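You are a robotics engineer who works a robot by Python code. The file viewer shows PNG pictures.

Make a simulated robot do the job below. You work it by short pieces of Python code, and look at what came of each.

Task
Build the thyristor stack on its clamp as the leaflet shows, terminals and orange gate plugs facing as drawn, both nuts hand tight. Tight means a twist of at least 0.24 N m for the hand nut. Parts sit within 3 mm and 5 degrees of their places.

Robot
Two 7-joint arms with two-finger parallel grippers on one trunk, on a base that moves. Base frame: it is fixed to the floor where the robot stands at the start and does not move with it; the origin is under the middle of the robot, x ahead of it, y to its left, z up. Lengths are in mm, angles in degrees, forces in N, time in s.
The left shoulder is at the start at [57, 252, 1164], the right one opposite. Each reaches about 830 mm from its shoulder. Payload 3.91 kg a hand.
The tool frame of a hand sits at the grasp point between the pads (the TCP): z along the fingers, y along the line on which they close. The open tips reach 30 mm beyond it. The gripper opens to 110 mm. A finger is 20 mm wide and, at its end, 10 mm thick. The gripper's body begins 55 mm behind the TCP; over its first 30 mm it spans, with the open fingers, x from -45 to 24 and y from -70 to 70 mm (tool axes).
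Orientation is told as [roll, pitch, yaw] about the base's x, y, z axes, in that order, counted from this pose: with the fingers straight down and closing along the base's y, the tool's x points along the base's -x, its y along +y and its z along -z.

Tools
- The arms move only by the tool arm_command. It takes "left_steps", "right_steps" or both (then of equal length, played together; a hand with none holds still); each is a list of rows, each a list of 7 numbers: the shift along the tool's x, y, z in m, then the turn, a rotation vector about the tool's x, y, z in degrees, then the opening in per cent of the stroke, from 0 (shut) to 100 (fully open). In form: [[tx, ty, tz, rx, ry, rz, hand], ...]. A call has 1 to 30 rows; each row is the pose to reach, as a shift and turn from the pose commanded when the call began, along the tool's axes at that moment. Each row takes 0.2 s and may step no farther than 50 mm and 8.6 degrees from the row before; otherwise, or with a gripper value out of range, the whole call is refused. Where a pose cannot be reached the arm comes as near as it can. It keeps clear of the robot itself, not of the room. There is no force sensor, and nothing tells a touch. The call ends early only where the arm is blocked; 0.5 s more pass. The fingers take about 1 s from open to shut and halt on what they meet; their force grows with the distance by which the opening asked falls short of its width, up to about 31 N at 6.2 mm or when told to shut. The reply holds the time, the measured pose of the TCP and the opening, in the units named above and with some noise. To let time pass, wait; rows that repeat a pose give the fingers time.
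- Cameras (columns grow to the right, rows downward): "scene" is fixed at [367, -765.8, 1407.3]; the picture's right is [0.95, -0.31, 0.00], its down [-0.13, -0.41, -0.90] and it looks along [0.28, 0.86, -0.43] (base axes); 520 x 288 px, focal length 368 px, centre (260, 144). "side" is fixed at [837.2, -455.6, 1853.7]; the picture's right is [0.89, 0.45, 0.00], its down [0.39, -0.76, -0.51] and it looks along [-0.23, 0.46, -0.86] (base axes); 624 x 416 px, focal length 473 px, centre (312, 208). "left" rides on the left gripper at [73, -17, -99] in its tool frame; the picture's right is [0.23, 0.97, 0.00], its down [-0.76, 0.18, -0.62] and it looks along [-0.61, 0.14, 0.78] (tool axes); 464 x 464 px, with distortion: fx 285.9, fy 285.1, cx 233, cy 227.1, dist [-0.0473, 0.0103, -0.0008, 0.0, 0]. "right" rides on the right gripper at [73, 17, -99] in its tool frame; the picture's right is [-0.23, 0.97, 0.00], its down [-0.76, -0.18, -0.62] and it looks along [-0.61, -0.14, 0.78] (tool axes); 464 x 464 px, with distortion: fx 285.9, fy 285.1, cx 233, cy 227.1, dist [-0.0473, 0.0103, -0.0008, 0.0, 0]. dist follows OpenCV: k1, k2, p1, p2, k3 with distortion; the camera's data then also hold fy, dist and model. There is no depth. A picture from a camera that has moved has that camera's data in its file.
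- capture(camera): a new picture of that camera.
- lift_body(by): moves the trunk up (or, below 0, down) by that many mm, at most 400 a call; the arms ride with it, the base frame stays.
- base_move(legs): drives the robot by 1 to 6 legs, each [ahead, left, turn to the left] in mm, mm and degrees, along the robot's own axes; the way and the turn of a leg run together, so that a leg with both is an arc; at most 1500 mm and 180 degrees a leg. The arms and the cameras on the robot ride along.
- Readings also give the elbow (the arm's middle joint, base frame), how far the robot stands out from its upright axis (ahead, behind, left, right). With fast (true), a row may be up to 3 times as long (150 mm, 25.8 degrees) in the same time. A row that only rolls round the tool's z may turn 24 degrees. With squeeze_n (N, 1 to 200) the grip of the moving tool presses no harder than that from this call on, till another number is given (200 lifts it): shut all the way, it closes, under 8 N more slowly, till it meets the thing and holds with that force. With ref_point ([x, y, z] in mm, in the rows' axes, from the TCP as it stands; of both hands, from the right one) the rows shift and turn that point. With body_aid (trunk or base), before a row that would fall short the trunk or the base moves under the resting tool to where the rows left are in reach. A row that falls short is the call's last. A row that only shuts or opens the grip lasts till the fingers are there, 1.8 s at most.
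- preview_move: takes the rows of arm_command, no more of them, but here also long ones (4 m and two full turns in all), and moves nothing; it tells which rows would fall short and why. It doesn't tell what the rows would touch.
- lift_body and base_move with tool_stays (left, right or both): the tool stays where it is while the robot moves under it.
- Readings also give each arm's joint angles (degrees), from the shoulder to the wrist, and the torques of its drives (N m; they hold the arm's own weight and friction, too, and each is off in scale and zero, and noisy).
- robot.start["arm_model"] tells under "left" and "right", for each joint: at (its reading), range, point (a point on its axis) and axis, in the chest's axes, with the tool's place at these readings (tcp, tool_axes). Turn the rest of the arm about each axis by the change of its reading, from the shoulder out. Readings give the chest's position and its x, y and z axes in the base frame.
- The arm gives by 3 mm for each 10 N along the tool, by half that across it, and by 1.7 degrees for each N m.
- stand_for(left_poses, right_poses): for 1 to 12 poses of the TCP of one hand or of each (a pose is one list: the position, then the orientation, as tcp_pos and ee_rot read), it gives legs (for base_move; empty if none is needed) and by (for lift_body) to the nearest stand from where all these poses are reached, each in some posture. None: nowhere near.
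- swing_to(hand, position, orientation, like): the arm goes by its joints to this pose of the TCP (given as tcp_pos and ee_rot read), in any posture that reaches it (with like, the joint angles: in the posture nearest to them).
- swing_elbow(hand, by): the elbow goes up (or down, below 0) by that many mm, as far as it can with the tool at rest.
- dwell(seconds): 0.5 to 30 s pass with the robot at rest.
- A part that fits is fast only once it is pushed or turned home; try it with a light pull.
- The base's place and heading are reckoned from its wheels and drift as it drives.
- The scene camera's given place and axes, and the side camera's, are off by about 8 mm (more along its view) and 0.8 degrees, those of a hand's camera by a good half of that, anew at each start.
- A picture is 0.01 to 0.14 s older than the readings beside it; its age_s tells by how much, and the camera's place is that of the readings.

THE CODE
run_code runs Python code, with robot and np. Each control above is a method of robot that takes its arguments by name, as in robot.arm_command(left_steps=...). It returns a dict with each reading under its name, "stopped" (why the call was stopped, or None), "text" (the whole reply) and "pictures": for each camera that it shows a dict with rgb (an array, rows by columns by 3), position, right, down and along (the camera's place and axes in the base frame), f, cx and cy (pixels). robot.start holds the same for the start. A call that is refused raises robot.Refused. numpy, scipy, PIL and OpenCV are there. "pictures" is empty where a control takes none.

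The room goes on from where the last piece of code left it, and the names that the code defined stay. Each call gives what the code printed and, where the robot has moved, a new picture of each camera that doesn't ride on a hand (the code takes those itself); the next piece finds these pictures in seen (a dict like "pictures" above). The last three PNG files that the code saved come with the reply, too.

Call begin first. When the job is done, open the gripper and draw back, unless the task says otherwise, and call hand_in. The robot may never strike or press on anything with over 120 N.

Request:
begin()

```text
The code runs in /workdir/runs/start0.
clock: 0.0
left_tcp_pos: [395.5, 174.1, 1184.8]
left_ee_rot: [-0.1, -0.1, 0.1]
left_grip_width: 110.0
left_joint angles: [126.0, 38.8, -65.3, 112.3, 112.7, -115.2, 80.8]
left_joint torques: [20.47, -1.78, 5.29, -2.45, -0.07, -0.03, 0.07]
left_elbow: [324.9, 437.8, 1231.7]
right_tcp_pos: [355.3, -90.4, 1255.6]
right_ee_rot: [0.1, 0.0, -0.1]
right_grip_width: 110.2
right_joint angles: [137.6, 23.9, -65.2, 104.0, -57.8, 115.2, -87.4]
right_joint torques: [14.46, -0.21, 6.34, -3.18, -0.32, -0.02, 0.08]
right_elbow: [338.6, -360.8, 1300.8]
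trunk travel left (down, up): [-425.0, 89.0]
robot x, y, heading: [1.3, 0.5, 0.2]
stands out: [443.0, 280.0, 513.0, 432.0]
chest position: [37.8, -1.3, 1172.1]
chest axes: [[0.913, 0.0, -0.4079], [0.0, 1.0, 0.0], [0.4079, 0.0, 0.913]]
at 0 s; pictures: scene, side
```

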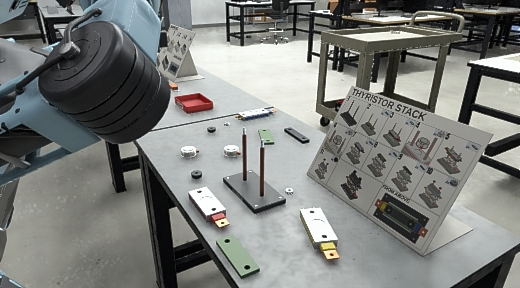

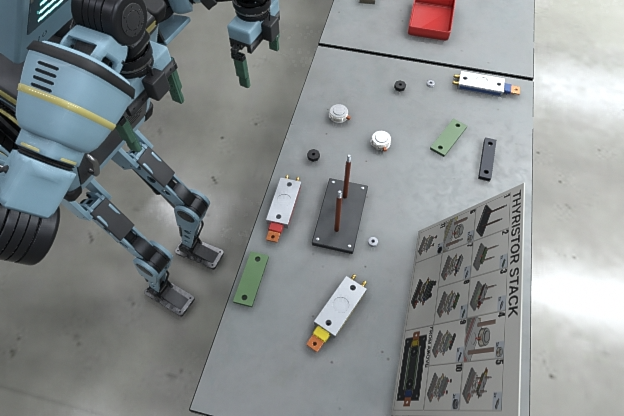

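```python
import cv2, json
from PIL import Image
print(robot.start.keys())
print(robot.start['arm_model'])
def save(name, rgb, s=1):
    im = Image.fromarray(rgb)
    if s!=1: im = im.resize((int(im.width*s), int(im.height*s)), Image.LANCZOS)
    im.save(name)
l = robot.capture(camera='left'); r = robot.capture(camera='right')
print(l['text'])
print({k:v for k,v in l['pictures']['left'].items() if k!='rgb'})
save('l.png', np.hstack([l['pictures']['left']['rgb'], r['pictures']['right']['rgb']]),1.5)
save('side.png', robot.start['pictures']['side']['rgb'],2.5)
save('scene.png', robot.start['pictures']['scene']['rgb'],3)
```

```text
dict_keys(['stopped', 'text', 'clock', 'left_tcp_pos', 'left_ee_rot', 'left_grip_width', 'left_joint angles', 'left_joint torques', 'left_elbow', 'right_tcp_pos', 'right_ee_rot', 'right_grip_width', 'right_joint angles', 'right_joint torques', 'right_elbow', 'trunk travel left (down, up)', 'robot x, y, heading', 'stands out', 'chest position', 'chest axes', 'pictures', 'arm_model'])
{'left': {'at': [126.05, 38.79, -65.31, 112.34, 112.74, -115.17, 80.84], 'range': [[-66.0, 170.0], [-23.0, 147.0], [-147.0, 147.0], [2.0, 144.0], [-164.0, 164.0], [-115.0, 115.0], [-172.0, 172.0]], 'point': [[20.0, 182.0, 0.0], [20.0, 252.0, 0.0], [82.9, 314.5, 45.8], [236.2, 439.2, 172.8], [252.1, 360.7, 237.2], [243.5, 174.1, 330.8], [265.9, 174.1, 280.5]], 'axis': [[0.0, -1.0, 0.0], [-0.5884, 0.0, 0.8086], [-0.6303, -0.6264, -0.4587], [0.7462, -0.3255, -0.5807], [0.0412, 0.8932, -0.4477], [-0.9013, -0.1602, -0.4025], [-0.4078, 0.0004, 0.9131]], 'slides': [False, False, False, False, False, False, False], 'tcp': [320.9, 174.1, 157.3], 'tool_axes': [[-0.9131, -0.001, -0.4078], [-0.0008, 1.0, -0.0008], [0.4078, -0.0004, -0.9131]]}, 'right': {'at': [137.6, 23.87, -65.24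, 104.02, -57.77, 115.16, -87.44], 'range': [[-66.0, 170.0], [-23.0, 147.0], [-147.0, 147.0], [2.0, 144.0], [-164.0, 164.0], [-115.0, 115.0], [-172.0, 172.0]], 'point': [[20.0, -182.0, 0.0], [20.0, -252.0, 0.0], [81.6, -292.4, 67.4], [223.4, -361.8, 241.3], [220.3, -278.7, 301.8], [176.7, -89.9, 379.8], [199.1, -89.8, 329.6]], 'axis': [[0.0, -1.0, 0.0], [0.7384, 0.0, -0.6743], [0.6167, -0.4047, 0.6752], [-0.7848, -0.383, 0.4872], [-0.2089, 0.9037, 0.3737], [-0.9121, -0.0422, -0.4078], [0.4081, 0.0014, -0.913]], 'slides': [False, False, False, False, False, False, False], 'tcp': [254.2, -89.6, 206.4], 'tool_axes': [[-0.913, 0.0023, -0.4081], [0.0016, 1.0, 0.0022], [0.4081, 0.0014, -0.913]]}}
taken
{'position': array([ 323.1,  158.2, 1284.6]), 'right': array([-2.286e-01,  9.735e-01, -4.000e-04]), 'down': array([0.7612, 0.179 , 0.6232]), 'along': array([ 0.6067,  0.1422, -0.782 ]), 'f': 285.9, 'cx': 233.0, 'cy': 227.1, 'fy': 285.1, 'dist': array([-0.0473,  0.0103, -0.0008,  0.    ,  0.    ]), 'model': 'radial', 'age_s': 0.041}
at 0 s; pictures: l.png, side.png, scene.png
```

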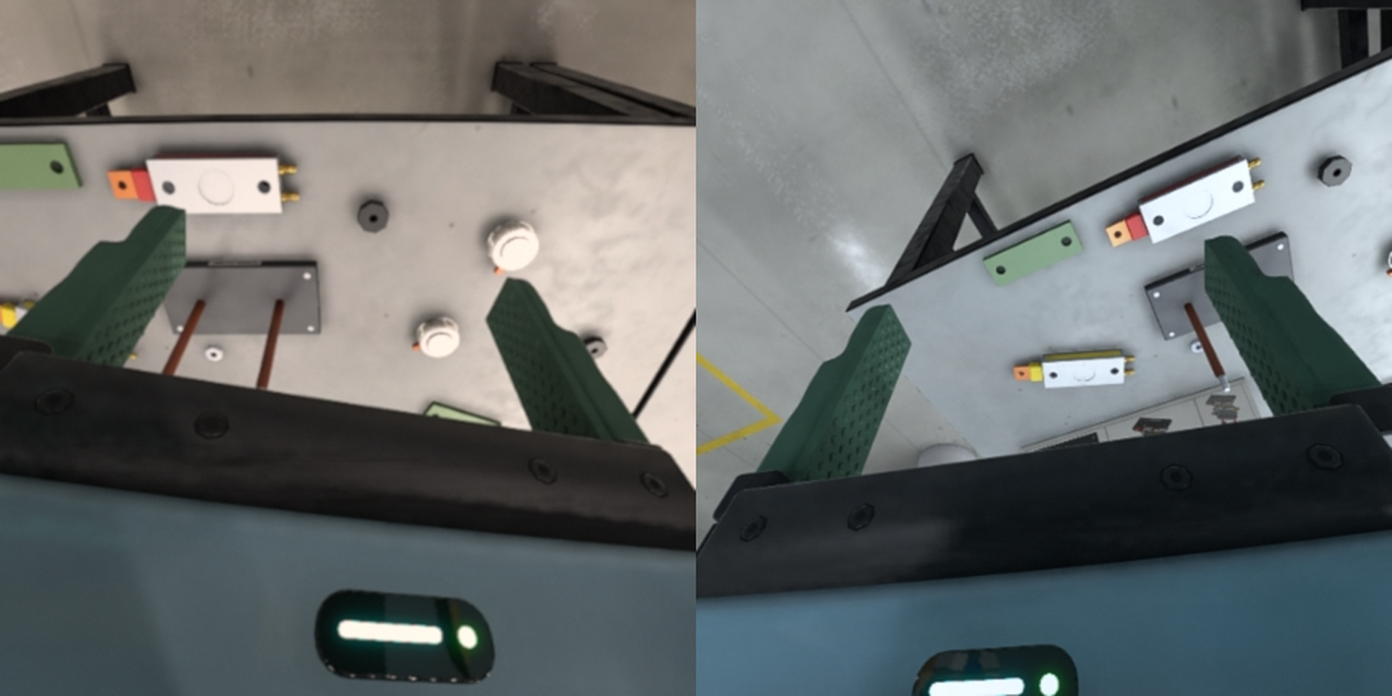

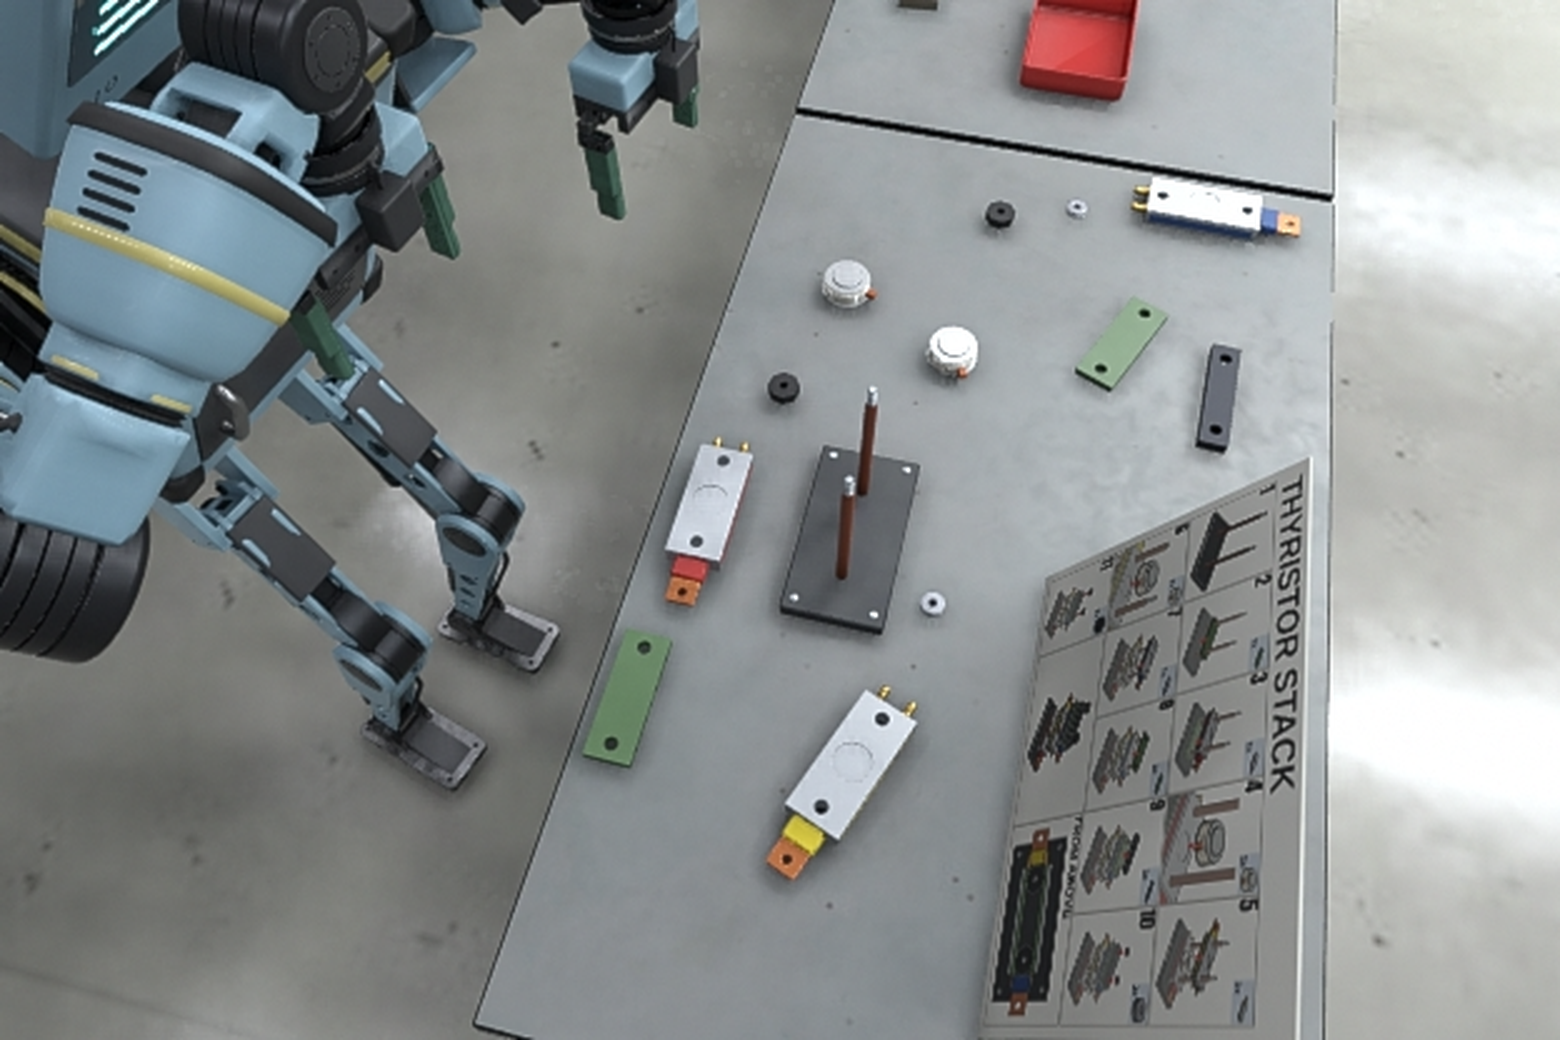

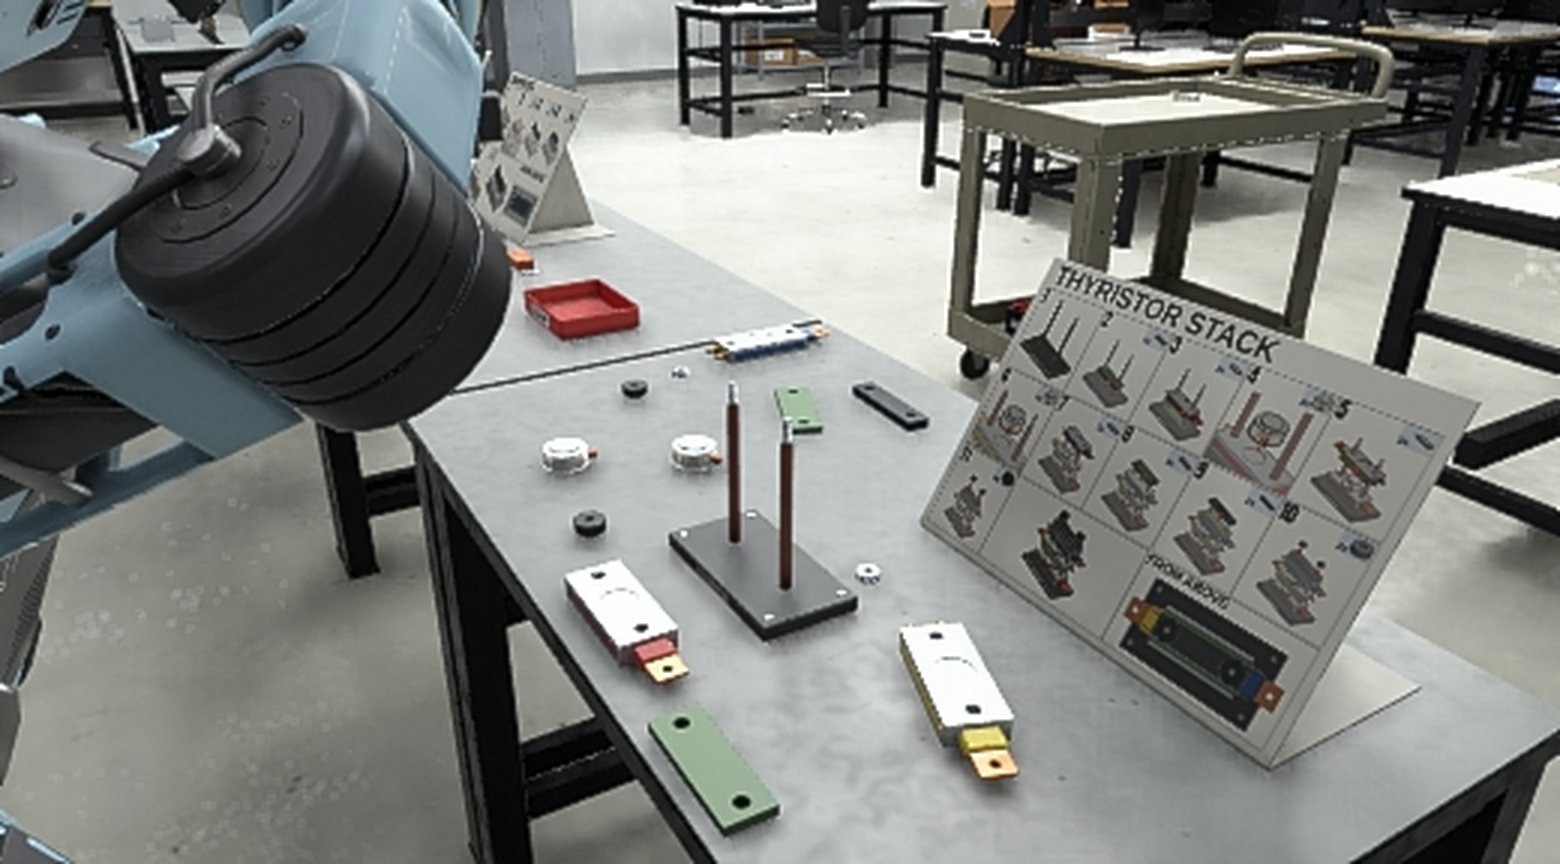

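```python
lib = r'''
import numpy as np, cv2
from PIL import Image, ImageDraw
from scipy.spatial.transform import Rotation as Rot
R0 = np.diag([-1.,1,-1])
def rpy2R(rpy): return Rot.from_euler('xyz', rpy, degrees=True).as_matrix()@R0
def R2rpy(R): return Rot.from_matrix(R@R0).as_euler('xyz', degrees=True)
def camR(c):
    M = np.array([c['right'],c['down'],c['along']],float)
    u,s,vt = np.linalg.svd(M); return u@vt
def camK(c): return np.array([[c['f'],0,c['cx']],[0,c.get('fy',c['f']),c['cy']],[0,0,1.]])
def camD(c): return np.array(c.get('dist',np.zeros(5)),float)
def proj(c,P):
    P=np.atleast_2d(np.array(P,float))
    Q=(P-np.array(c['position']))@camR(c).T
    uv,_=cv2.projectPoints(Q.reshape(-1,1,3),np.zeros(3),np.zeros(3),camK(c),camD(c))
    return uv.reshape(-1,2)
def ray(c,uv):
    uv=np.atleast_2d(np.array(uv,float))
    n=cv2.undistortPoints(uv.reshape(-1,1,2),camK(c),camD(c)).reshape(-1,2)
    d=np.c_[n,np.ones(len(n))]@camR(c)
    return d/np.linalg.norm(d,axis=1,keepdims=True)
def onz(c,uv,z):
    d=ray(c,uv); p=np.array(c['position'],float)
    return p+d*((z-p[2])/d[:,2])[:,None]
def tri(obs):
    A=np.zeros((3,3)); b=np.zeros(3)
    for c,uv in obs:
        d=ray(c,uv)[0]; M=np.eye(3)-np.outer(d,d); A+=M; b+=M@np.array(c['position'],float)
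    P=np.linalg.solve(A,b)
    return P,[np.round(proj(c,P)[0]-np.array(uv),1) for c,uv in obs]
def save(name, rgb, s=1):
    im = Image.fromarray(np.ascontiguousarray(rgb))
    if s!=1: im = im.resize((int(im.width*s), int(im.height*s)), Image.LANCZOS)
    im.save(name)
'''
open('lib.py','w').write(lib); exec(lib)
np.set_printoptions(precision=2, suppress=True, linewidth=150)
S0=robot.start['pictures']['side']; C0=robot.start['pictures']['scene']; L0=l['pictures']['left']; Rr0=r['pictures']['right']
def s_(x,y): return (x/2.5-0.3,y/2.5-0.3)
def c_(x,y): return (x/3-0.33,y/3-0.33)
def l_(x,y): return (x/1.5-.17,y/1.5-.17)
def r_(x,y): return ((x-696)/1.5-.17,y/1.5-.17)
print('rodtopL',tri([(S0,s_(872,390)),(C0,c_(732,384))]))
print('rodtopR',tri([(S0,s_(849,480)),(C0,c_(787,421))]))
print('rodbaseL',tri([(S0,s_(862,492)),(C0,c_(735,539)),(L0,l_(278,303))]))
print('rodbaseR',tri([(S0,s_(841,575)),(C0,c_(785,585)),(L0,l_(201,303)),(Rr0,r_(1189,306))]))
print('greenhole1',tri([(S0,s_(643,647)),(C0,c_(681,722)),(L0,l_(56,167)),(Rr0,r_(1066,241))]))
print('greenhole2',tri([(S0,s_(611,743)),(C0,c_(741,801)),(Rr0,r_(1000,270))]))
print('redhole1',tri([(S0,s_(723,460)),(C0,c_(598,575)),(L0,l_(264,187)),(Rr0,r_(1238,186))]))
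print('redhole2',tri([(S0,s_(696,541)),(C0,c_(641,627)),(L0,l_(168,188)),(Rr0,r_(1158,220))]))
print('leaf top left',tri([(S0,s_(1310,458)),(C0,c_(1057,258))]))
print('leaf bot left',tri([(S0,s_(1046,577)),(C0,c_(920,524))]))
```

```text
rodtopL (array([ 616.4 ,  156.31, 1002.03]), [array([-0.2, -0.3]), array([0.2, 0.1])])
rodtopR (array([ 639.23,   59.63, 1003.14]), [array([-0.2, -0.4]), array([0.3, 0.2])])
rodbaseL (array([618.72, 141.87, 847.36]), [array([-1.8,  0.8]), array([ 2.3, -1.7]), array([ 2. , -2.4])])
rodbaseR (array([642.94,  47.42, 851.46]), [array([-0.9,  0.3]), array([ 3.5, -3. ]), array([-0.2, -0.1]), array([-0.6, -5.1])])
greenhole1 (array([ 510.97, -101.88,  845.58]), [array([-0.6,  0.4]), array([ 4.6, -3.3]), array([-0.1, -1.2]), array([-1.3, -5.3])])
greenhole2 (array([ 531.82, -195.53,  844.41]), [array([-1. ,  0.2]), array([ 4.8, -3.4]), array([-1.3, -5.3])])
redhole1 (array([482.1 , 107.62, 856.78]), [array([-0.7,  1. ]), array([ 3.9, -2.9]), array([-0. , -0.7]), array([-0.2, -6.5])])
redhole2 (array([503.5 ,  13.43, 857.57]), [array([-0.8,  0.7]), array([ 4.2, -3. ]), array([-0.2, -1. ]), array([-0.5, -5.8])])
leaf top left (array([ 972.17,  193.22, 1081.93]), [array([0.2, 0.5]), array([-0.3, -0.2])])
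leaf bot left (array([820.1 , 158.89, 813.25]), [array([0.1, 0.1]), array([-0.1, -0.1])])
at 0 s; pictures: none, as the robot has not moved
```

```python
rs=[robot.dwell(seconds=0.5) for i in range(6)]
for x in rs: print(x['left_tcp_pos'],x['left_ee_rot'],x['right_tcp_pos'],x['right_ee_rot'],x['left_grip_width'],x['robot x, y, heading'],x['left_joint torques'])
for i in range(3):
    c=robot.capture(camera='left')['pictures']['left']; print(c['position'],np.round(c['along'],4).tolist(),np.round(c['right'],4).tolist())
print(rs[-1]['text'])
print('table corners', onz(S0,[s_(797,112),s_(474,1025),s_(1333,196)],830))
print('parts', onz(S0,[s_(1205,202),s_(1121,343),s_(1220,393),s_(1077,207),s_(1000,211),s_(847,275),s_(953,343),s_(784,385),s_(932,602),s_(852,762)],845))
```

```text
[395.5, 174.0, 1184.9] [-0.1, -0.1, 0.0] [355.3, -90.4, 1255.5] [0.1, 0.0, -0.1] 110.0 [1.3, 0.5, 0.2] [20.3, -2.02, 5.37, -2.42, -0.09, -0.02, 0.07]
[395.5, 174.0, 1184.8] [-0.1, -0.1, 0.0] [355.3, -90.4, 1255.6] [0.1, 0.0, -0.1] 110.0 [1.3, 0.5, 0.2] [20.56, -1.65, 5.4, -2.69, -0.01, -0.03, 0.1]
[395.5, 174.0, 1184.8] [-0.1, -0.1, 0.1] [355.3, -90.4, 1255.6] [0.1, 0.0, -0.1] 110.0 [1.3, 0.5, 0.2] [20.28, -1.21, 5.32, -1.98, -0.11, 0.03, 0.04]
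[395.5, 174.1, 1184.8] [-0.1, -0.1, 0.1] [355.3, -90.4, 1255.6] [0.1, 0.0, -0.1] 110.0 [1.3, 0.5, 0.2] [20.58, -1.47, 5.58, -2.18, -0.13, -0.02, 0.05]
[395.5, 174.1, 1184.8] [-0.1, -0.1, 0.1] [355.3, -90.4, 1255.6] [0.1, 0.0, -0.1] 110.0 [1.3, 0.5, 0.2] [20.34, -1.81, 5.32, -2.39, -0.09, 0.0, 0.1]
[395.5, 174.1, 1184.8] [-0.1, -0.1, 0.1] [355.3, -90.4, 1255.6] [0.1, 0.0, -0.1] 110.0 [1.3, 0.5, 0.2] [20.35, -1.86, 5.33, -2.63, -0.1, -0.03, 0.02]
[ 323.1  158.2 1284.6] [0.6067, 0.1422, -0.782] [-0.2286, 0.9735, -0.0003]
[ 323.1  158.2 1284.6] [0.6067, 0.1422, -0.782] [-0.2286, 0.9735, -0.0003]
[ 323.1  158.2 1284.6] [0.6067, 0.1422, -0.782] [-0.2286, 0.9735, -0.0003]
clock: 3.1
left_tcp_pos: [395.5, 174.1, 1184.8]
left_ee_rot: [-0.1, -0.1, 0.1]
left_grip_width: 110.0
left_joint angles: [126.0, 38.8, -65.3, 112.3, 112.7, -115.2, 80.8]
left_joint torques: [20.35, -1.86, 5.33, -2.63, -0.1, -0.03, 0.02]
left_elbow: [324.9, 437.8, 1231.7]
right_tcp_pos: [355.3, -90.4, 1255.6]
right_ee_rot: [0.1, 0.0, -0.1]
right_grip_width: 110.2
right_joint angles: [137.6, 23.9, -65.2, 104.0, -57.8, 115.2, -87.4]
right_joint torques: [14.4, -0.18, 6.28, -3.17, -0.3, -0.05, 0.08]
right_elbow: [338.6, -360.8, 1300.8]
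trunk travel left (down, up): [-425.0, 89.0]
robot x, y, heading: [1.3, 0.5, 0.2]
stands out: [443.0, 280.0, 513.0, 432.0]
chest position: [37.8, -1.3, 1172.1]
chest axes: [[0.913, 0.0, -0.4079], [0.0, 1.0, 0.0], [0.4079, 0.0, 0.913]]
table corners [[ 303.41  635.42  830.  ]
 [ 554.55 -443.67  830.  ]
 [ 944.87  796.32  830.  ]]
parts [[ 810.88  699.29  845.  ]
 [ 791.4   449.93  845.  ]
 [ 906.87  432.72  845.  ]
 [ 678.86  622.71  845.  ]
 [ 600.42  575.36  845.  ]
 [ 483.09  403.15  845.  ]
 [ 628.28  366.66  845.  ]
 [ 490.15  231.89  845.  ]
 [ 733.07   65.56  845.  ]
 [ 732.8  -112.39  845.  ]]
at 3 s; pictures: scene, side
```

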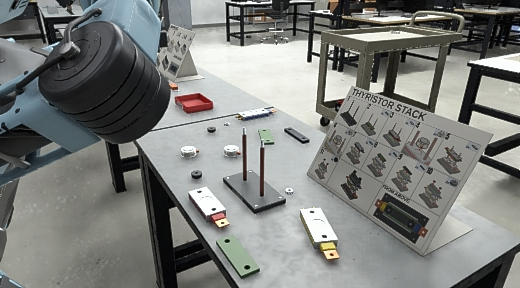

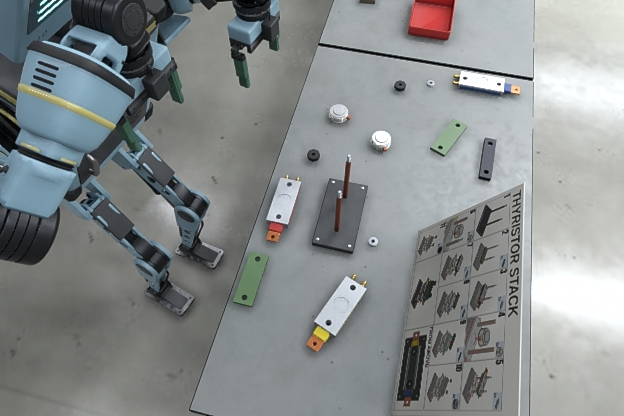

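```python
lib2 = r'''
ST={}; CMD={}; GRIP={'left':100.,'right':100.}
def upd(res):
    for k,v in res.items():
        if k not in('pictures','text'): ST[k]=v
    return res
def meas(h): return np.array(ST[h+'_tcp_pos'],float), rpy2R(ST[h+'_ee_rot'])
def sync(h=None):
    for x in ([h] if h else ['left','right']): CMD[x]=meas(x)
def asR(o):
    o=np.array(o,float); return o if o.shape==(3,3) else rpy2R(o)
def row(h,p,R,g,base=None):
    p0,Rc=base or CMD[h]
    return list(map(float,list(Rc.T@(p-p0)/1000)+list(Rot.from_matrix(Rc.T@R).as_rotvec(degrees=True))+[g]))
def interp(p0,Ra,p1,Rb,step,astep,minn=1):
    rv=Rot.from_matrix(Ra.T@Rb).as_rotvec()
    n=max(minn,int(np.ceil(np.linalg.norm(p1-p0)/step-1e-9)),int(np.ceil(np.degrees(np.linalg.norm(rv))/astep-1e-9)))
    return [(p0+(p1-p0)*i/n, Ra@Rot.from_rotvec(rv*i/n).as_matrix()) for i in range(1,n+1)]
def status(h):
    p,R=meas(h); pc,Rc=CMD[h]
    return f"{h} t={ST['clock']} pos {p} rot {ST[h+'_ee_rot']} w={ST[h+'_grip_width']} err {np.round(p-pc,1)} {np.round(Rot.from_matrix(R@Rc.T).as_rotvec(degrees=True),1)} q={ST[h+'_joint angles']}"
def play(h,poses,g=None,verbose=True,**kw):
    if g is None: g=GRIP[h]
    for i in range(0,len(poses),30):
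        ch=poses[i:i+30]
        rows=[row(h,p,R,g) for p,R in ch]
        res=upd(robot.arm_command(**{h+'_steps':rows},**kw))
        GRIP[h]=g
        CMD[h]=ch[-1]
        if res['stopped']:
            print('STOPPED',res['stopped']); print(status(h)); sync(h); return False
    if verbose: print(status(h))
    return True
def move(h,p=None,o=None,g=None,step=35,astep=7,hold=0,verbose=True,**kw):
    p0,Ra=CMD[h]
    p1=p0 if p is None else np.array(p,float); Rb=Ra if o is None else asR(o)
    poses=interp(p0,Ra,p1,Rb,step,astep)+[(p1,Rb)]*hold
    return play(h,poses,g,verbose,**kw)
def rel(h,d,**kw): return move(h,CMD[h][0]+np.array(d,float),**kw)
def grip(h,mm,**kw): return move(h,g=float(np.clip(mm/1.1,0,100)),hold=1,**kw)
def preview(h,p,o):
    p0,Ra=CMD[h]
    poses=interp(p0,Ra,np.array(p,float),asR(o),60,15)
    res=robot.preview_move(**{h+'_steps':[row(h,a,b,GRIP[h]) for a,b in poses]})
    print(res['text']); return res
SHOTS=[]
def shot(h):
    c=robot.capture(camera=h)['pictures'][h]; c['cam']=h; c['id']=len(SHOTS); c['odo']=list(ST['robot x, y, heading'])
    if h in('left','right'): c['tcp']=meas(h); c['w']=ST[h+'_grip_width']
    SHOTS.append(c); return c
'''
open('lib2.py','w').write(lib2); exec(lib2)
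upd(rs[-1]); sync()
preview('right',[720,-90,1170],[0,-35,0])
preview('right',[800,-90,1090],[0,-40,13])
```

```text
every row is in reach
every row is in reach
at 3 s; pictures: scene, side
```

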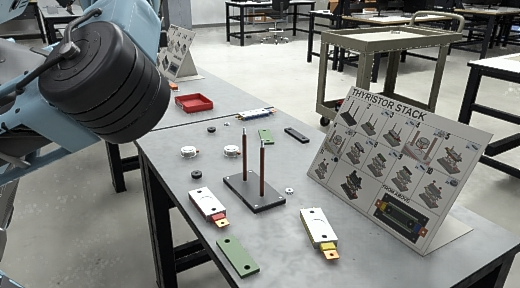

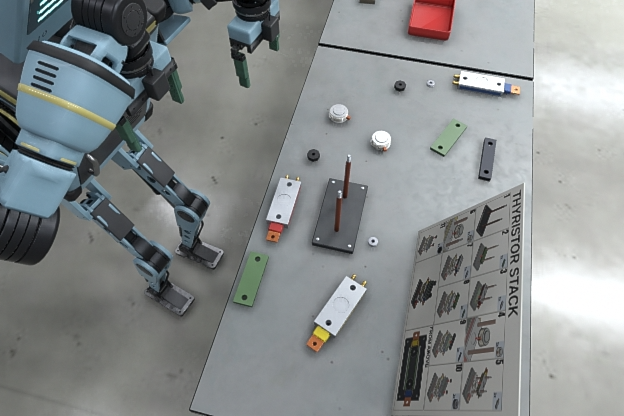

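```python
def Rz(a): return Rot.from_euler('z',a,degrees=True).as_matrix()
def Ry(a): return Rot.from_euler('y',a,degrees=True).as_matrix()
def Rx(a): return Rot.from_euler('x',a,degrees=True).as_matrix()
CAMP={'left':np.array([73,-17,-99.]),'right':np.array([73,17,-99.])}
def lookpose(h,target,dist,az,tilt,off=18):
    # line of sight: azimuth az, tilt from straight down; off = angle of that line from tool z
    d=Rz(az)@Ry(-tilt)@np.array([0,0,-1.])
    R=Rz(az)@Ry(-(tilt-off))@Rz(13.2 if h=='right' else -13.2)@R0
    cam=np.array(target,float)-d*dist
    return cam-R@CAMP[h],R
p,R=lookpose('right',[946,-39,955],340,13,52)
print(p,R2rpy(R))
move('right',[600,-90,1230],[0,-20,10])
move('right',p,R)
c=shot('right'); save('a.png',c['rgb'][::-1,::-1],2.5)
```

```text
[ 799.4   -72.72 1124.16] [ -8.76 -32.98  28.8 ]
right t=5.1 pos [ 599.9  -88.9 1229.3] rot [-0.2, -19.6, 10.0] w=110.2 err [-0.1  1.1 -0.7] [-0.3  0.4 -0.1] q=[137.9, 17.6, -86.2, 70.1, -85.4, 94.0, -136.5]
right t=6.7 pos [ 749.9  -76.5 1148.7] rot [-6.3, -30.0, 24.2] w=110.2 err [-49.5  -3.8  24.5] [ 0.5  3.6 -3.3] q=[126.7, -1.1, -88.2, 27.0, -94.3, 73.0, -173.4]
at 7 s; pictures: scene, side, a.png
```

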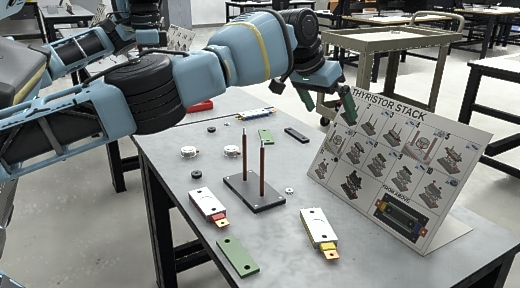

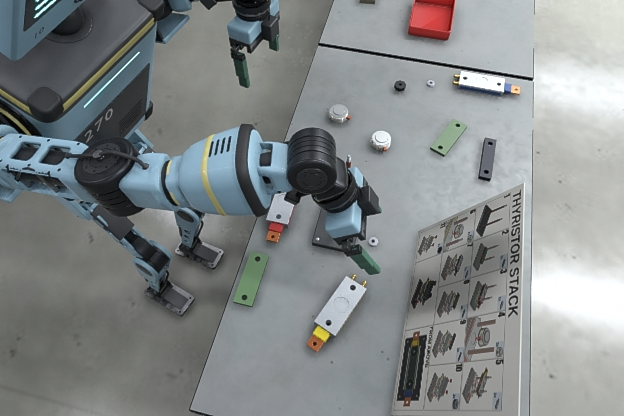

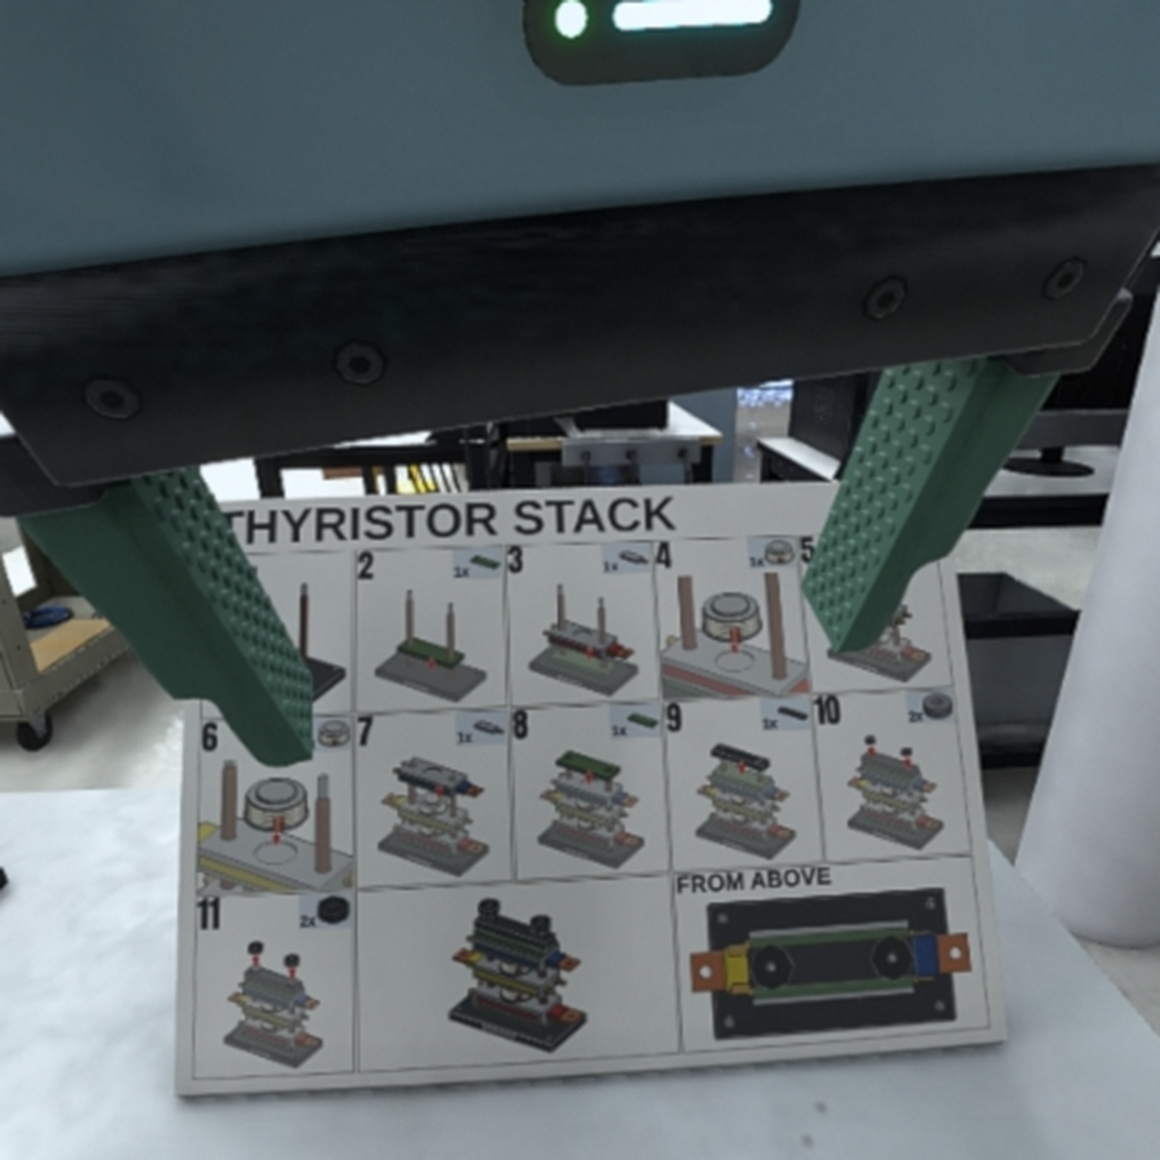

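```python
LEAF0=c
lib3 = r'''
LAST={}
def play(h,poses,g=None,verbose=True,**kw):
    if g is None: g=GRIP[h]
    for i in range(0,len(poses),30):
        ch=poses[i:i+30]
        rows=[row(h,p,R,g) for p,R in ch]
        res=upd(robot.arm_command(**{h+'_steps':rows},**kw)); LAST['res']=res
        GRIP[h]=g
        CMD[h]=ch[-1]
        p,R=meas(h)
        extra=[t for t in res['text'].split('\n') if not any(t.startswith(k) for k in ('clock','left_','right_','trunk travel','robot x','stands out','chest '))]
        if extra: print('TEXT:',extra)
        if res['stopped'] or np.linalg.norm(p-CMD[h][0])>8 or Rot.from_matrix(R@CMD[h][1].T).magnitude()>0.06:
            print('STOPPED/SHORT',res['stopped']); print(status(h)); sync(h); raise RuntimeError('move stopped')
    if verbose: print(status(h))
    return True
'''
exec(lib3)
sync('right')
move('right',[560,-150,1180],[0,-10,0])
print(LAST['res']['text'])
for P,o in [([811,699,870],[0,0,13]),([811,699,870],[0,-25,13]),([907,433,865],[0,0,13]),([630,100,880],[0,0,103])]:
    print(robot.stand_for(left_poses=[P+o])['text'])
```

```text
TEXT: ["right joints allow a turn about the tool's z of: [310.0, -40.0]"]
right t=8.3 pos [ 562.4 -149.3 1179.6] rot [0.1, -10.5, -0.2] w=110.2 err [ 2.4  0.7 -0.4] [ 0.1 -0.5 -0.2] q=[137.6, 27.9, -92.7, 82.3, -78.5, 95.4, -125.1]
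clock: 8.3
left_tcp_pos: [395.4, 174.0, 1184.5]
left_ee_rot: [-0.1, -0.1, 0.1]
left_grip_width: 110.0
left_joint angles: [124.7, 39.0, -65.5, 112.7, 112.0, -114.8, 80.6]
left_joint torques: [19.54, -2.24, 4.75, -2.25, -0.14, 0.09, 0.11]
left_elbow: [324.3, 442.3, 1234.2]
right_tcp_pos: [562.4, -149.3, 1179.6]
right_ee_rot: [0.1, -10.5, -0.2]
right_grip_width: 110.2
right_joint angles: [137.6, 27.9, -92.7, 82.3, -78.5, 95.4, -125.1]
right_joint torques: [18.34, -0.35, 7.53, -2.1, -0.37, -0.05, 0.13]
right_elbow: [338.5, -380.2, 1296.5]
right joints allow a turn about the tool's z of: [310.0, -40.0]
trunk travel left (down, up): [-429.0, 85.0]
robot x, y, heading: [1.3, 0.5, 0.2]
stands out: [595.0, 280.0, 514.0, 450.0]
chest position: [36.6, -0.0, 1177.4]
chest axes: [[0.9178, 0.0, -0.3971], [0.0, 1.0, 0.0], [0.3971, 0.0, 0.9178]]
legs: [[300.0, 225.0, 0.0]]
by: 0.0
legs: [[225.0, 225.0, 0.0]]
by: 0.0
legs: [[300.0, 150.0, 0.0], [0.0, 0.0, -15.0]]
by: 0.0
legs: [[75.0, -75.0, 0.0]]
by: 0.0
at 8 s; pictures: scene, side
```

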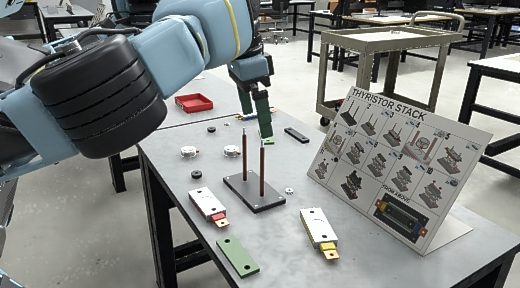

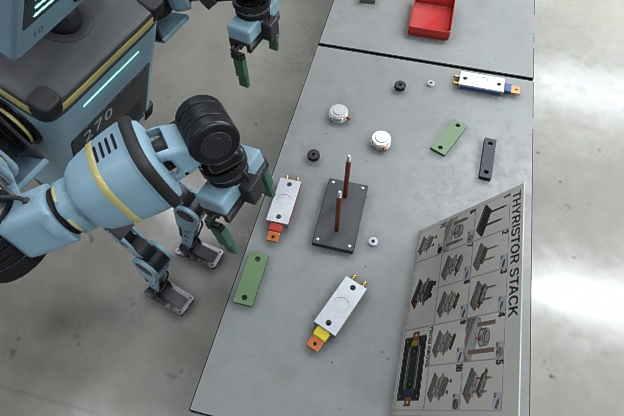

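```python
lib4 = r'''
def go(h,p=None,o=None,**kw):
    # free-air move: start from the measured pose
    old=CMD[h]; sync(h)
    return move(h,old[0] if p is None else p, old[1] if o is None else o,**kw)
def base(legs,**kw):
    res=upd(robot.base_move(legs=legs,**kw)); sync(); print(res['stopped'],res['robot x, y, heading'],res['stands out'],res['left_tcp_pos'],res['right_tcp_pos']); return res
def lift(by):
    res=upd(robot.lift_body(by=by)); sync(); print(res['stopped'],res['chest position'],res['trunk travel left (down, up)'],res['stands out'],res['left_tcp_pos'],res['right_tcp_pos']); return res
'''
exec(lib4)
go('right',[420,-220,1170],[0,0,-10])
base([[176,-5,0],[0,0,13]])
print(status('left')); print(status('right'))
```

```text
TEXT: ["right joints allow a turn about the tool's z of: [280.0, -70.0]"]
right t=9.8 pos [ 419.3 -219.  1170.9] rot [0.0, -0.2, -9.8] w=110.2 err [-0.7  1.   0.9] [-0.  -0.2  0.2] q=[141.5, 48.0, -90.1, 111.0, -65.0, 102.1, -104.5]
None [175.8, -4.7, 13.5] [468.0, 280.0, 513.0, 544.0] [519.1, 257.5, 1184.8] [634.8, -119.7, 1170.6]
left t=12.2 pos [ 519.1  257.5 1184.8] rot [0.0, 0.1, 13.6] w=110.0 err [0. 0. 0.] [0. 0. 0.] q=[124.9, 38.9, -65.4, 112.6, 112.1, -114.9, 80.7]
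right t=12.2 pos [ 634.8 -119.7 1170.6] rot [0.0, -0.2, 3.8] w=110.2 err [0. 0. 0.] [0. 0. 0.] q=[141.4, 48.0, -90.1, 110.9, -64.9, 102.2, -104.6]
at 12 s; pictures: scene, side
```

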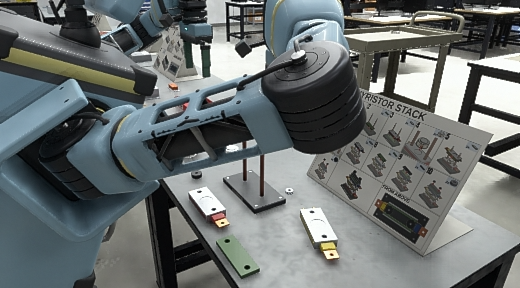

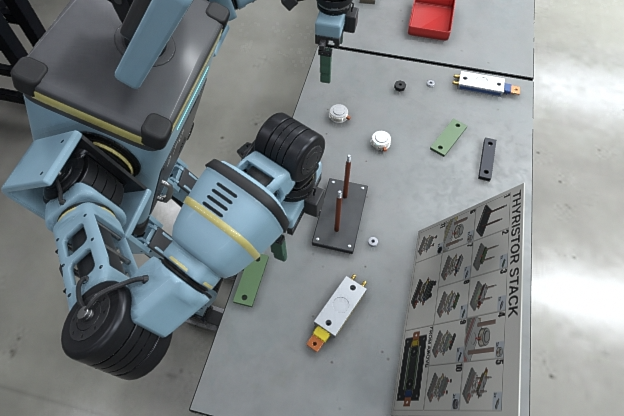

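```python
def rot_(x,y,s=2.5): return (463-(x/s-0.5+0.5/s),463-(y/s-0.5+0.5/s))
BL,e=tri([(LEAF0,rot_(178,1093)),(S0,s_(1046,577)),(C0,c_(920,524))]); print(BL,e)
BR,e=tri([(LEAF0,rot_(1007,1041)),(C0,c_(1270,767))]); print(BR,e)
print(onz(LEAF0,[rot_(178,1093),rot_(1007,1041)],828))
TL=np.array([972.17,193.22,1081.93])
ex=(BR-BL); ex[2]=0; print(np.linalg.norm(ex)); ex/=np.linalg.norm(ex); ey=TL-BL; ey-=ex*(ey@ex); print(np.linalg.norm(ey)); ey/=np.linalg.norm(ey); nl=np.cross(ex,ey); print(ex,ey,nl)
def onleaf(c,uv):
    d=ray(c,uv)[0]; p=c['position']; return p+d*((BL-p)@nl/(d@nl))
PAN={k:onleaf(LEAF0,rot_(*v)) for k,v in dict(p2=(430,630),p3=(585,625),p4=(735,620),p5=(880,615),p6=(275,810),p7=(435,800),p10=(890,780),p11=(275,985),fin=(515,975),top=(830,960)).items()}
print(PAN)
p,R=lookpose('right',(PAN['p4']+PAN['p3'])/2,230,13,56)
print(p,R2rpy(R),'tip clearance',(p+30*R[:,2]-BL)@nl); preview('right',p,R)
```

```text
[824.19 149.15 826.79] [array([  6.3, -13.2]), array([1.3, 1.3]), array([ 2.6, -2.5])]
[ 918.93 -271.52  831.91] [array([-0.5, -8.9]), array([ 3.6, -2.8])]
[[ 839.82  151.6   828.  ]
 [ 935.19 -277.35  828.  ]]
431.2067482226576
298.03939409850534
[ 0.22 -0.98  0.  ] [0.5  0.11 0.86] [-0.84 -0.19  0.52]
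{'p2': array([ 977.33,   43.54, 1035.8 ]), 'p3': array([ 995.78,  -39.82, 1035.28]), 'p4': array([1013.98, -121.94, 1034.8 ]), 'p5': array([1032.12, -203.7 , 1034.36]), 'p6': array([912.45, 113.67, 956.48]), 'p7': array([931.83,  31.62, 957.94]), 'p10': array([ 985.  , -209.09,  956.27]), 'p11': array([868.84, 102.43, 881.94]), 'fin': array([895.34, -16.99, 881.3 ]), 'top': array([ 930.16, -177.81,  879.04])}
[ 936.    -96.66 1131.79] [-10.12 -36.83  29.58] tip clearance 82.46817588528637
every row is in reach
at 12 s; pictures: scene, side
```

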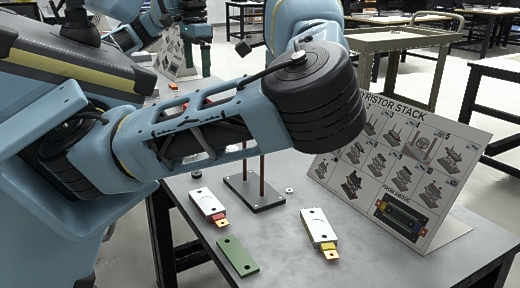

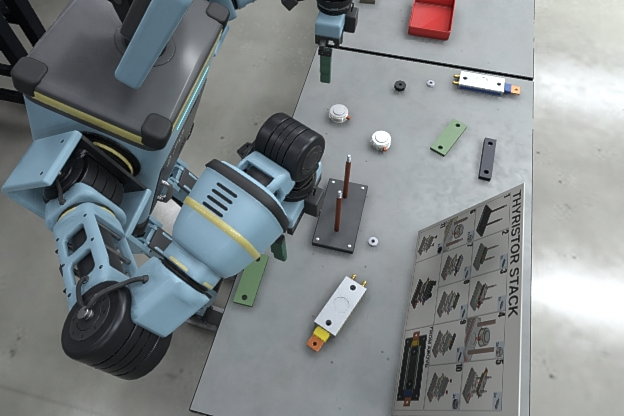

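```python
lib3b = lib3.replace("'chest ')","'chest ','right joints allow','left joints allow')")
exec(lib3b)
p,R=lookpose('right',PAN['p4']+[0,0,-10],200,10,56)
go('right',p,R)
def avgshot(h,n=4):
    cs=[robot.capture(camera=h)['pictures'][h] for i in range(n-1)]
    c=shot(h); c['rgb']=np.clip(np.mean([x['rgb'].astype(float) for x in cs]+[c['rgb'].astype(float)],axis=0)+.5,0,255).astype(np.uint8); return c
upd(robot.dwell(seconds=0.5))
c=avgshot('right'); LEAF1=c
save('a.png',c['rgb'][::-1,::-1][150:],3.2)
```

```text
right t=14.7 pos [ 968.3 -131.2 1105.3] rot [-10.5, -36.6, 27.0] w=110.2 err [-0.6 -1.4  0.5] [-0.4  0.1  0.2] q=[123.2, 34.6, -93.6, 62.5, -104.8, 63.9, -158.0]
at 15 s; pictures: scene, side, a.png
```

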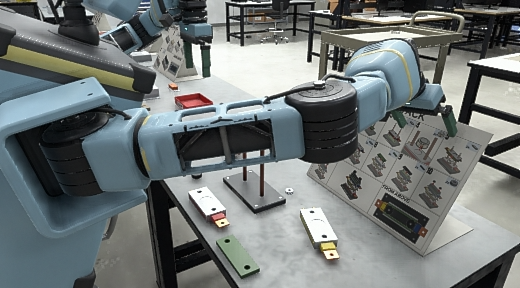

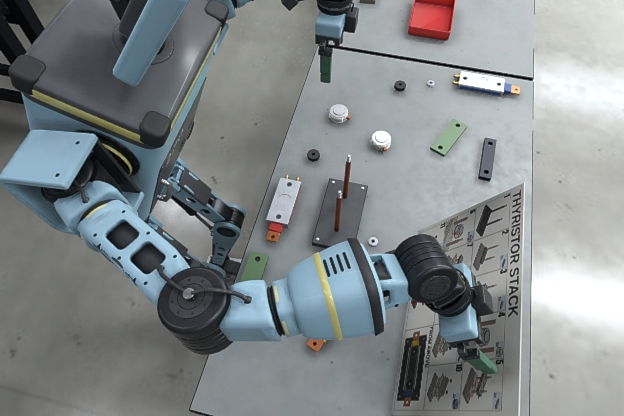

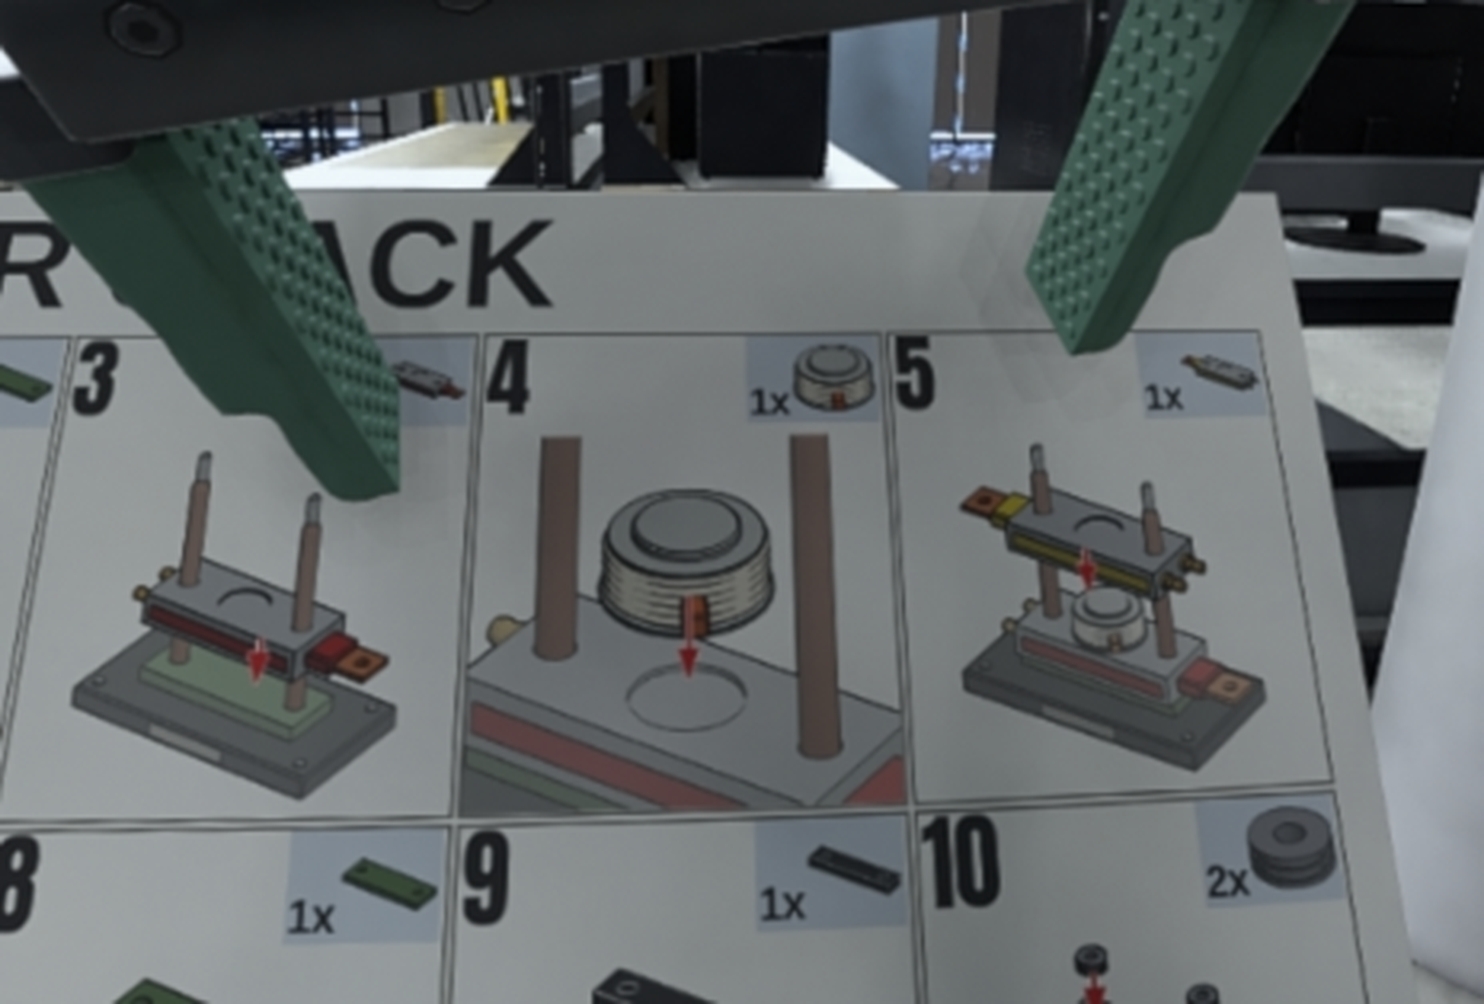

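```python
def leafrect(c,x0,x1,y0,y1,s=8):
    xs=np.arange(x0,x1,1/s); ys=np.arange(y1,y0,-1/s)
    X,Y=np.meshgrid(xs,ys)
    P=BL+X.reshape(-1,1)*ex+Y.reshape(-1,1)*ey
    uv=fproj(c,P).astype(np.float32).reshape(X.shape+(2,))
    return cv2.remap(c['rgb'],uv[...,0],uv[...,1],cv2.INTER_CUBIC)
def fproj(c,P):
    Q=(np.atleast_2d(P)-np.array(c['position']))@camR(c).T
    x=Q[:,0]/Q[:,2]; y=Q[:,1]/Q[:,2]; k1,k2,p1,p2,k3=camD(c); r2=x*x+y*y; f=1+k1*r2+k2*r2*r2
    xd=x*f+2*p1*x*y+p2*(r2+2*x*x); yd=y*f+p1*(r2+2*y*y)+2*p2*x*y
    return np.c_[xd*c['f']+c['cx'],yd*c.get('fy',c['f'])+c['cy']]
LS={}
for name,tg,tilt in [('p4',PAN['p4']-12*ey+10*ex,57),('p9',(PAN['p4']+PAN['top'])/2,55),('top',PAN['top'],48),('fin',PAN['fin'],48)]:
    p,R=lookpose('right',tg,190 if name=='p4' else 200,10,tilt,off=14)
    print(name,'clear',(p+30*R[:,2]-BL)@nl,(p+30*R[:,2])[2])
    go('right',p,R,step=20); upd(robot.dwell(seconds=0.5))
    LS[name]=avgshot('right')
save('a.png',LS['p9']['rgb'][::-1,::-1][190:],3.2)
save('b.png',LS['top']['rgb'][::-1,::-1][190:],3.2)
save('c.png',LS['fin']['rgb'][::-1,::-1][190:],3.2)
```

```text
p4 clear 45.29312604982404 1084.7824201344117
right t=15.8 pos [ 973.1 -138.4 1106.7] rot [-11.3, -41.8, 27.5] w=110.2 err [-0.6  1.  -0. ] [0.6 0.1 0.2] q=[122.6, 37.6, -93.7, 66.4, -108.7, 58.9, -154.8]
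p9 clear 53.73527683301079 1023.4512705513441
right t=17.4 pos [ 931.2 -159.1 1046.4] rot [-11.5, -39.8, 27.1] w=110.2 err [ 0.8 -2.   0.3] [-0.1 -0.2 -0.3] q=[120.6, 45.9, -98.2, 81.5, -114.2, 57.3, -144.9]
top clear 47.826777150935285 947.8326978602308
right t=19.4 pos [ 900.1 -182.1  970. ] rot [-8.9, -33.0, 25.5] w=110.2 err [ 0.6  1.  -2.7] [-0.1 -0.1 -0.4] q=[115.1, 49.7, -99.9, 85.5, -113.5, 56.5, -144.5]
fin clear 47.82677715093509 950.0969866837713
right t=22.1 pos [863.8 -21.8 976.3] rot [-8.9, -33.2, 25.9] w=110.2 err [-0.9  0.5  1.3] [-0.  -0.2  0. ] q=[115.4, 31.2, -99.5, 85.2, -118.8, 65.1, -126.9]
at 23 s; pictures: scene, side, a.png, b.png, c.png
```

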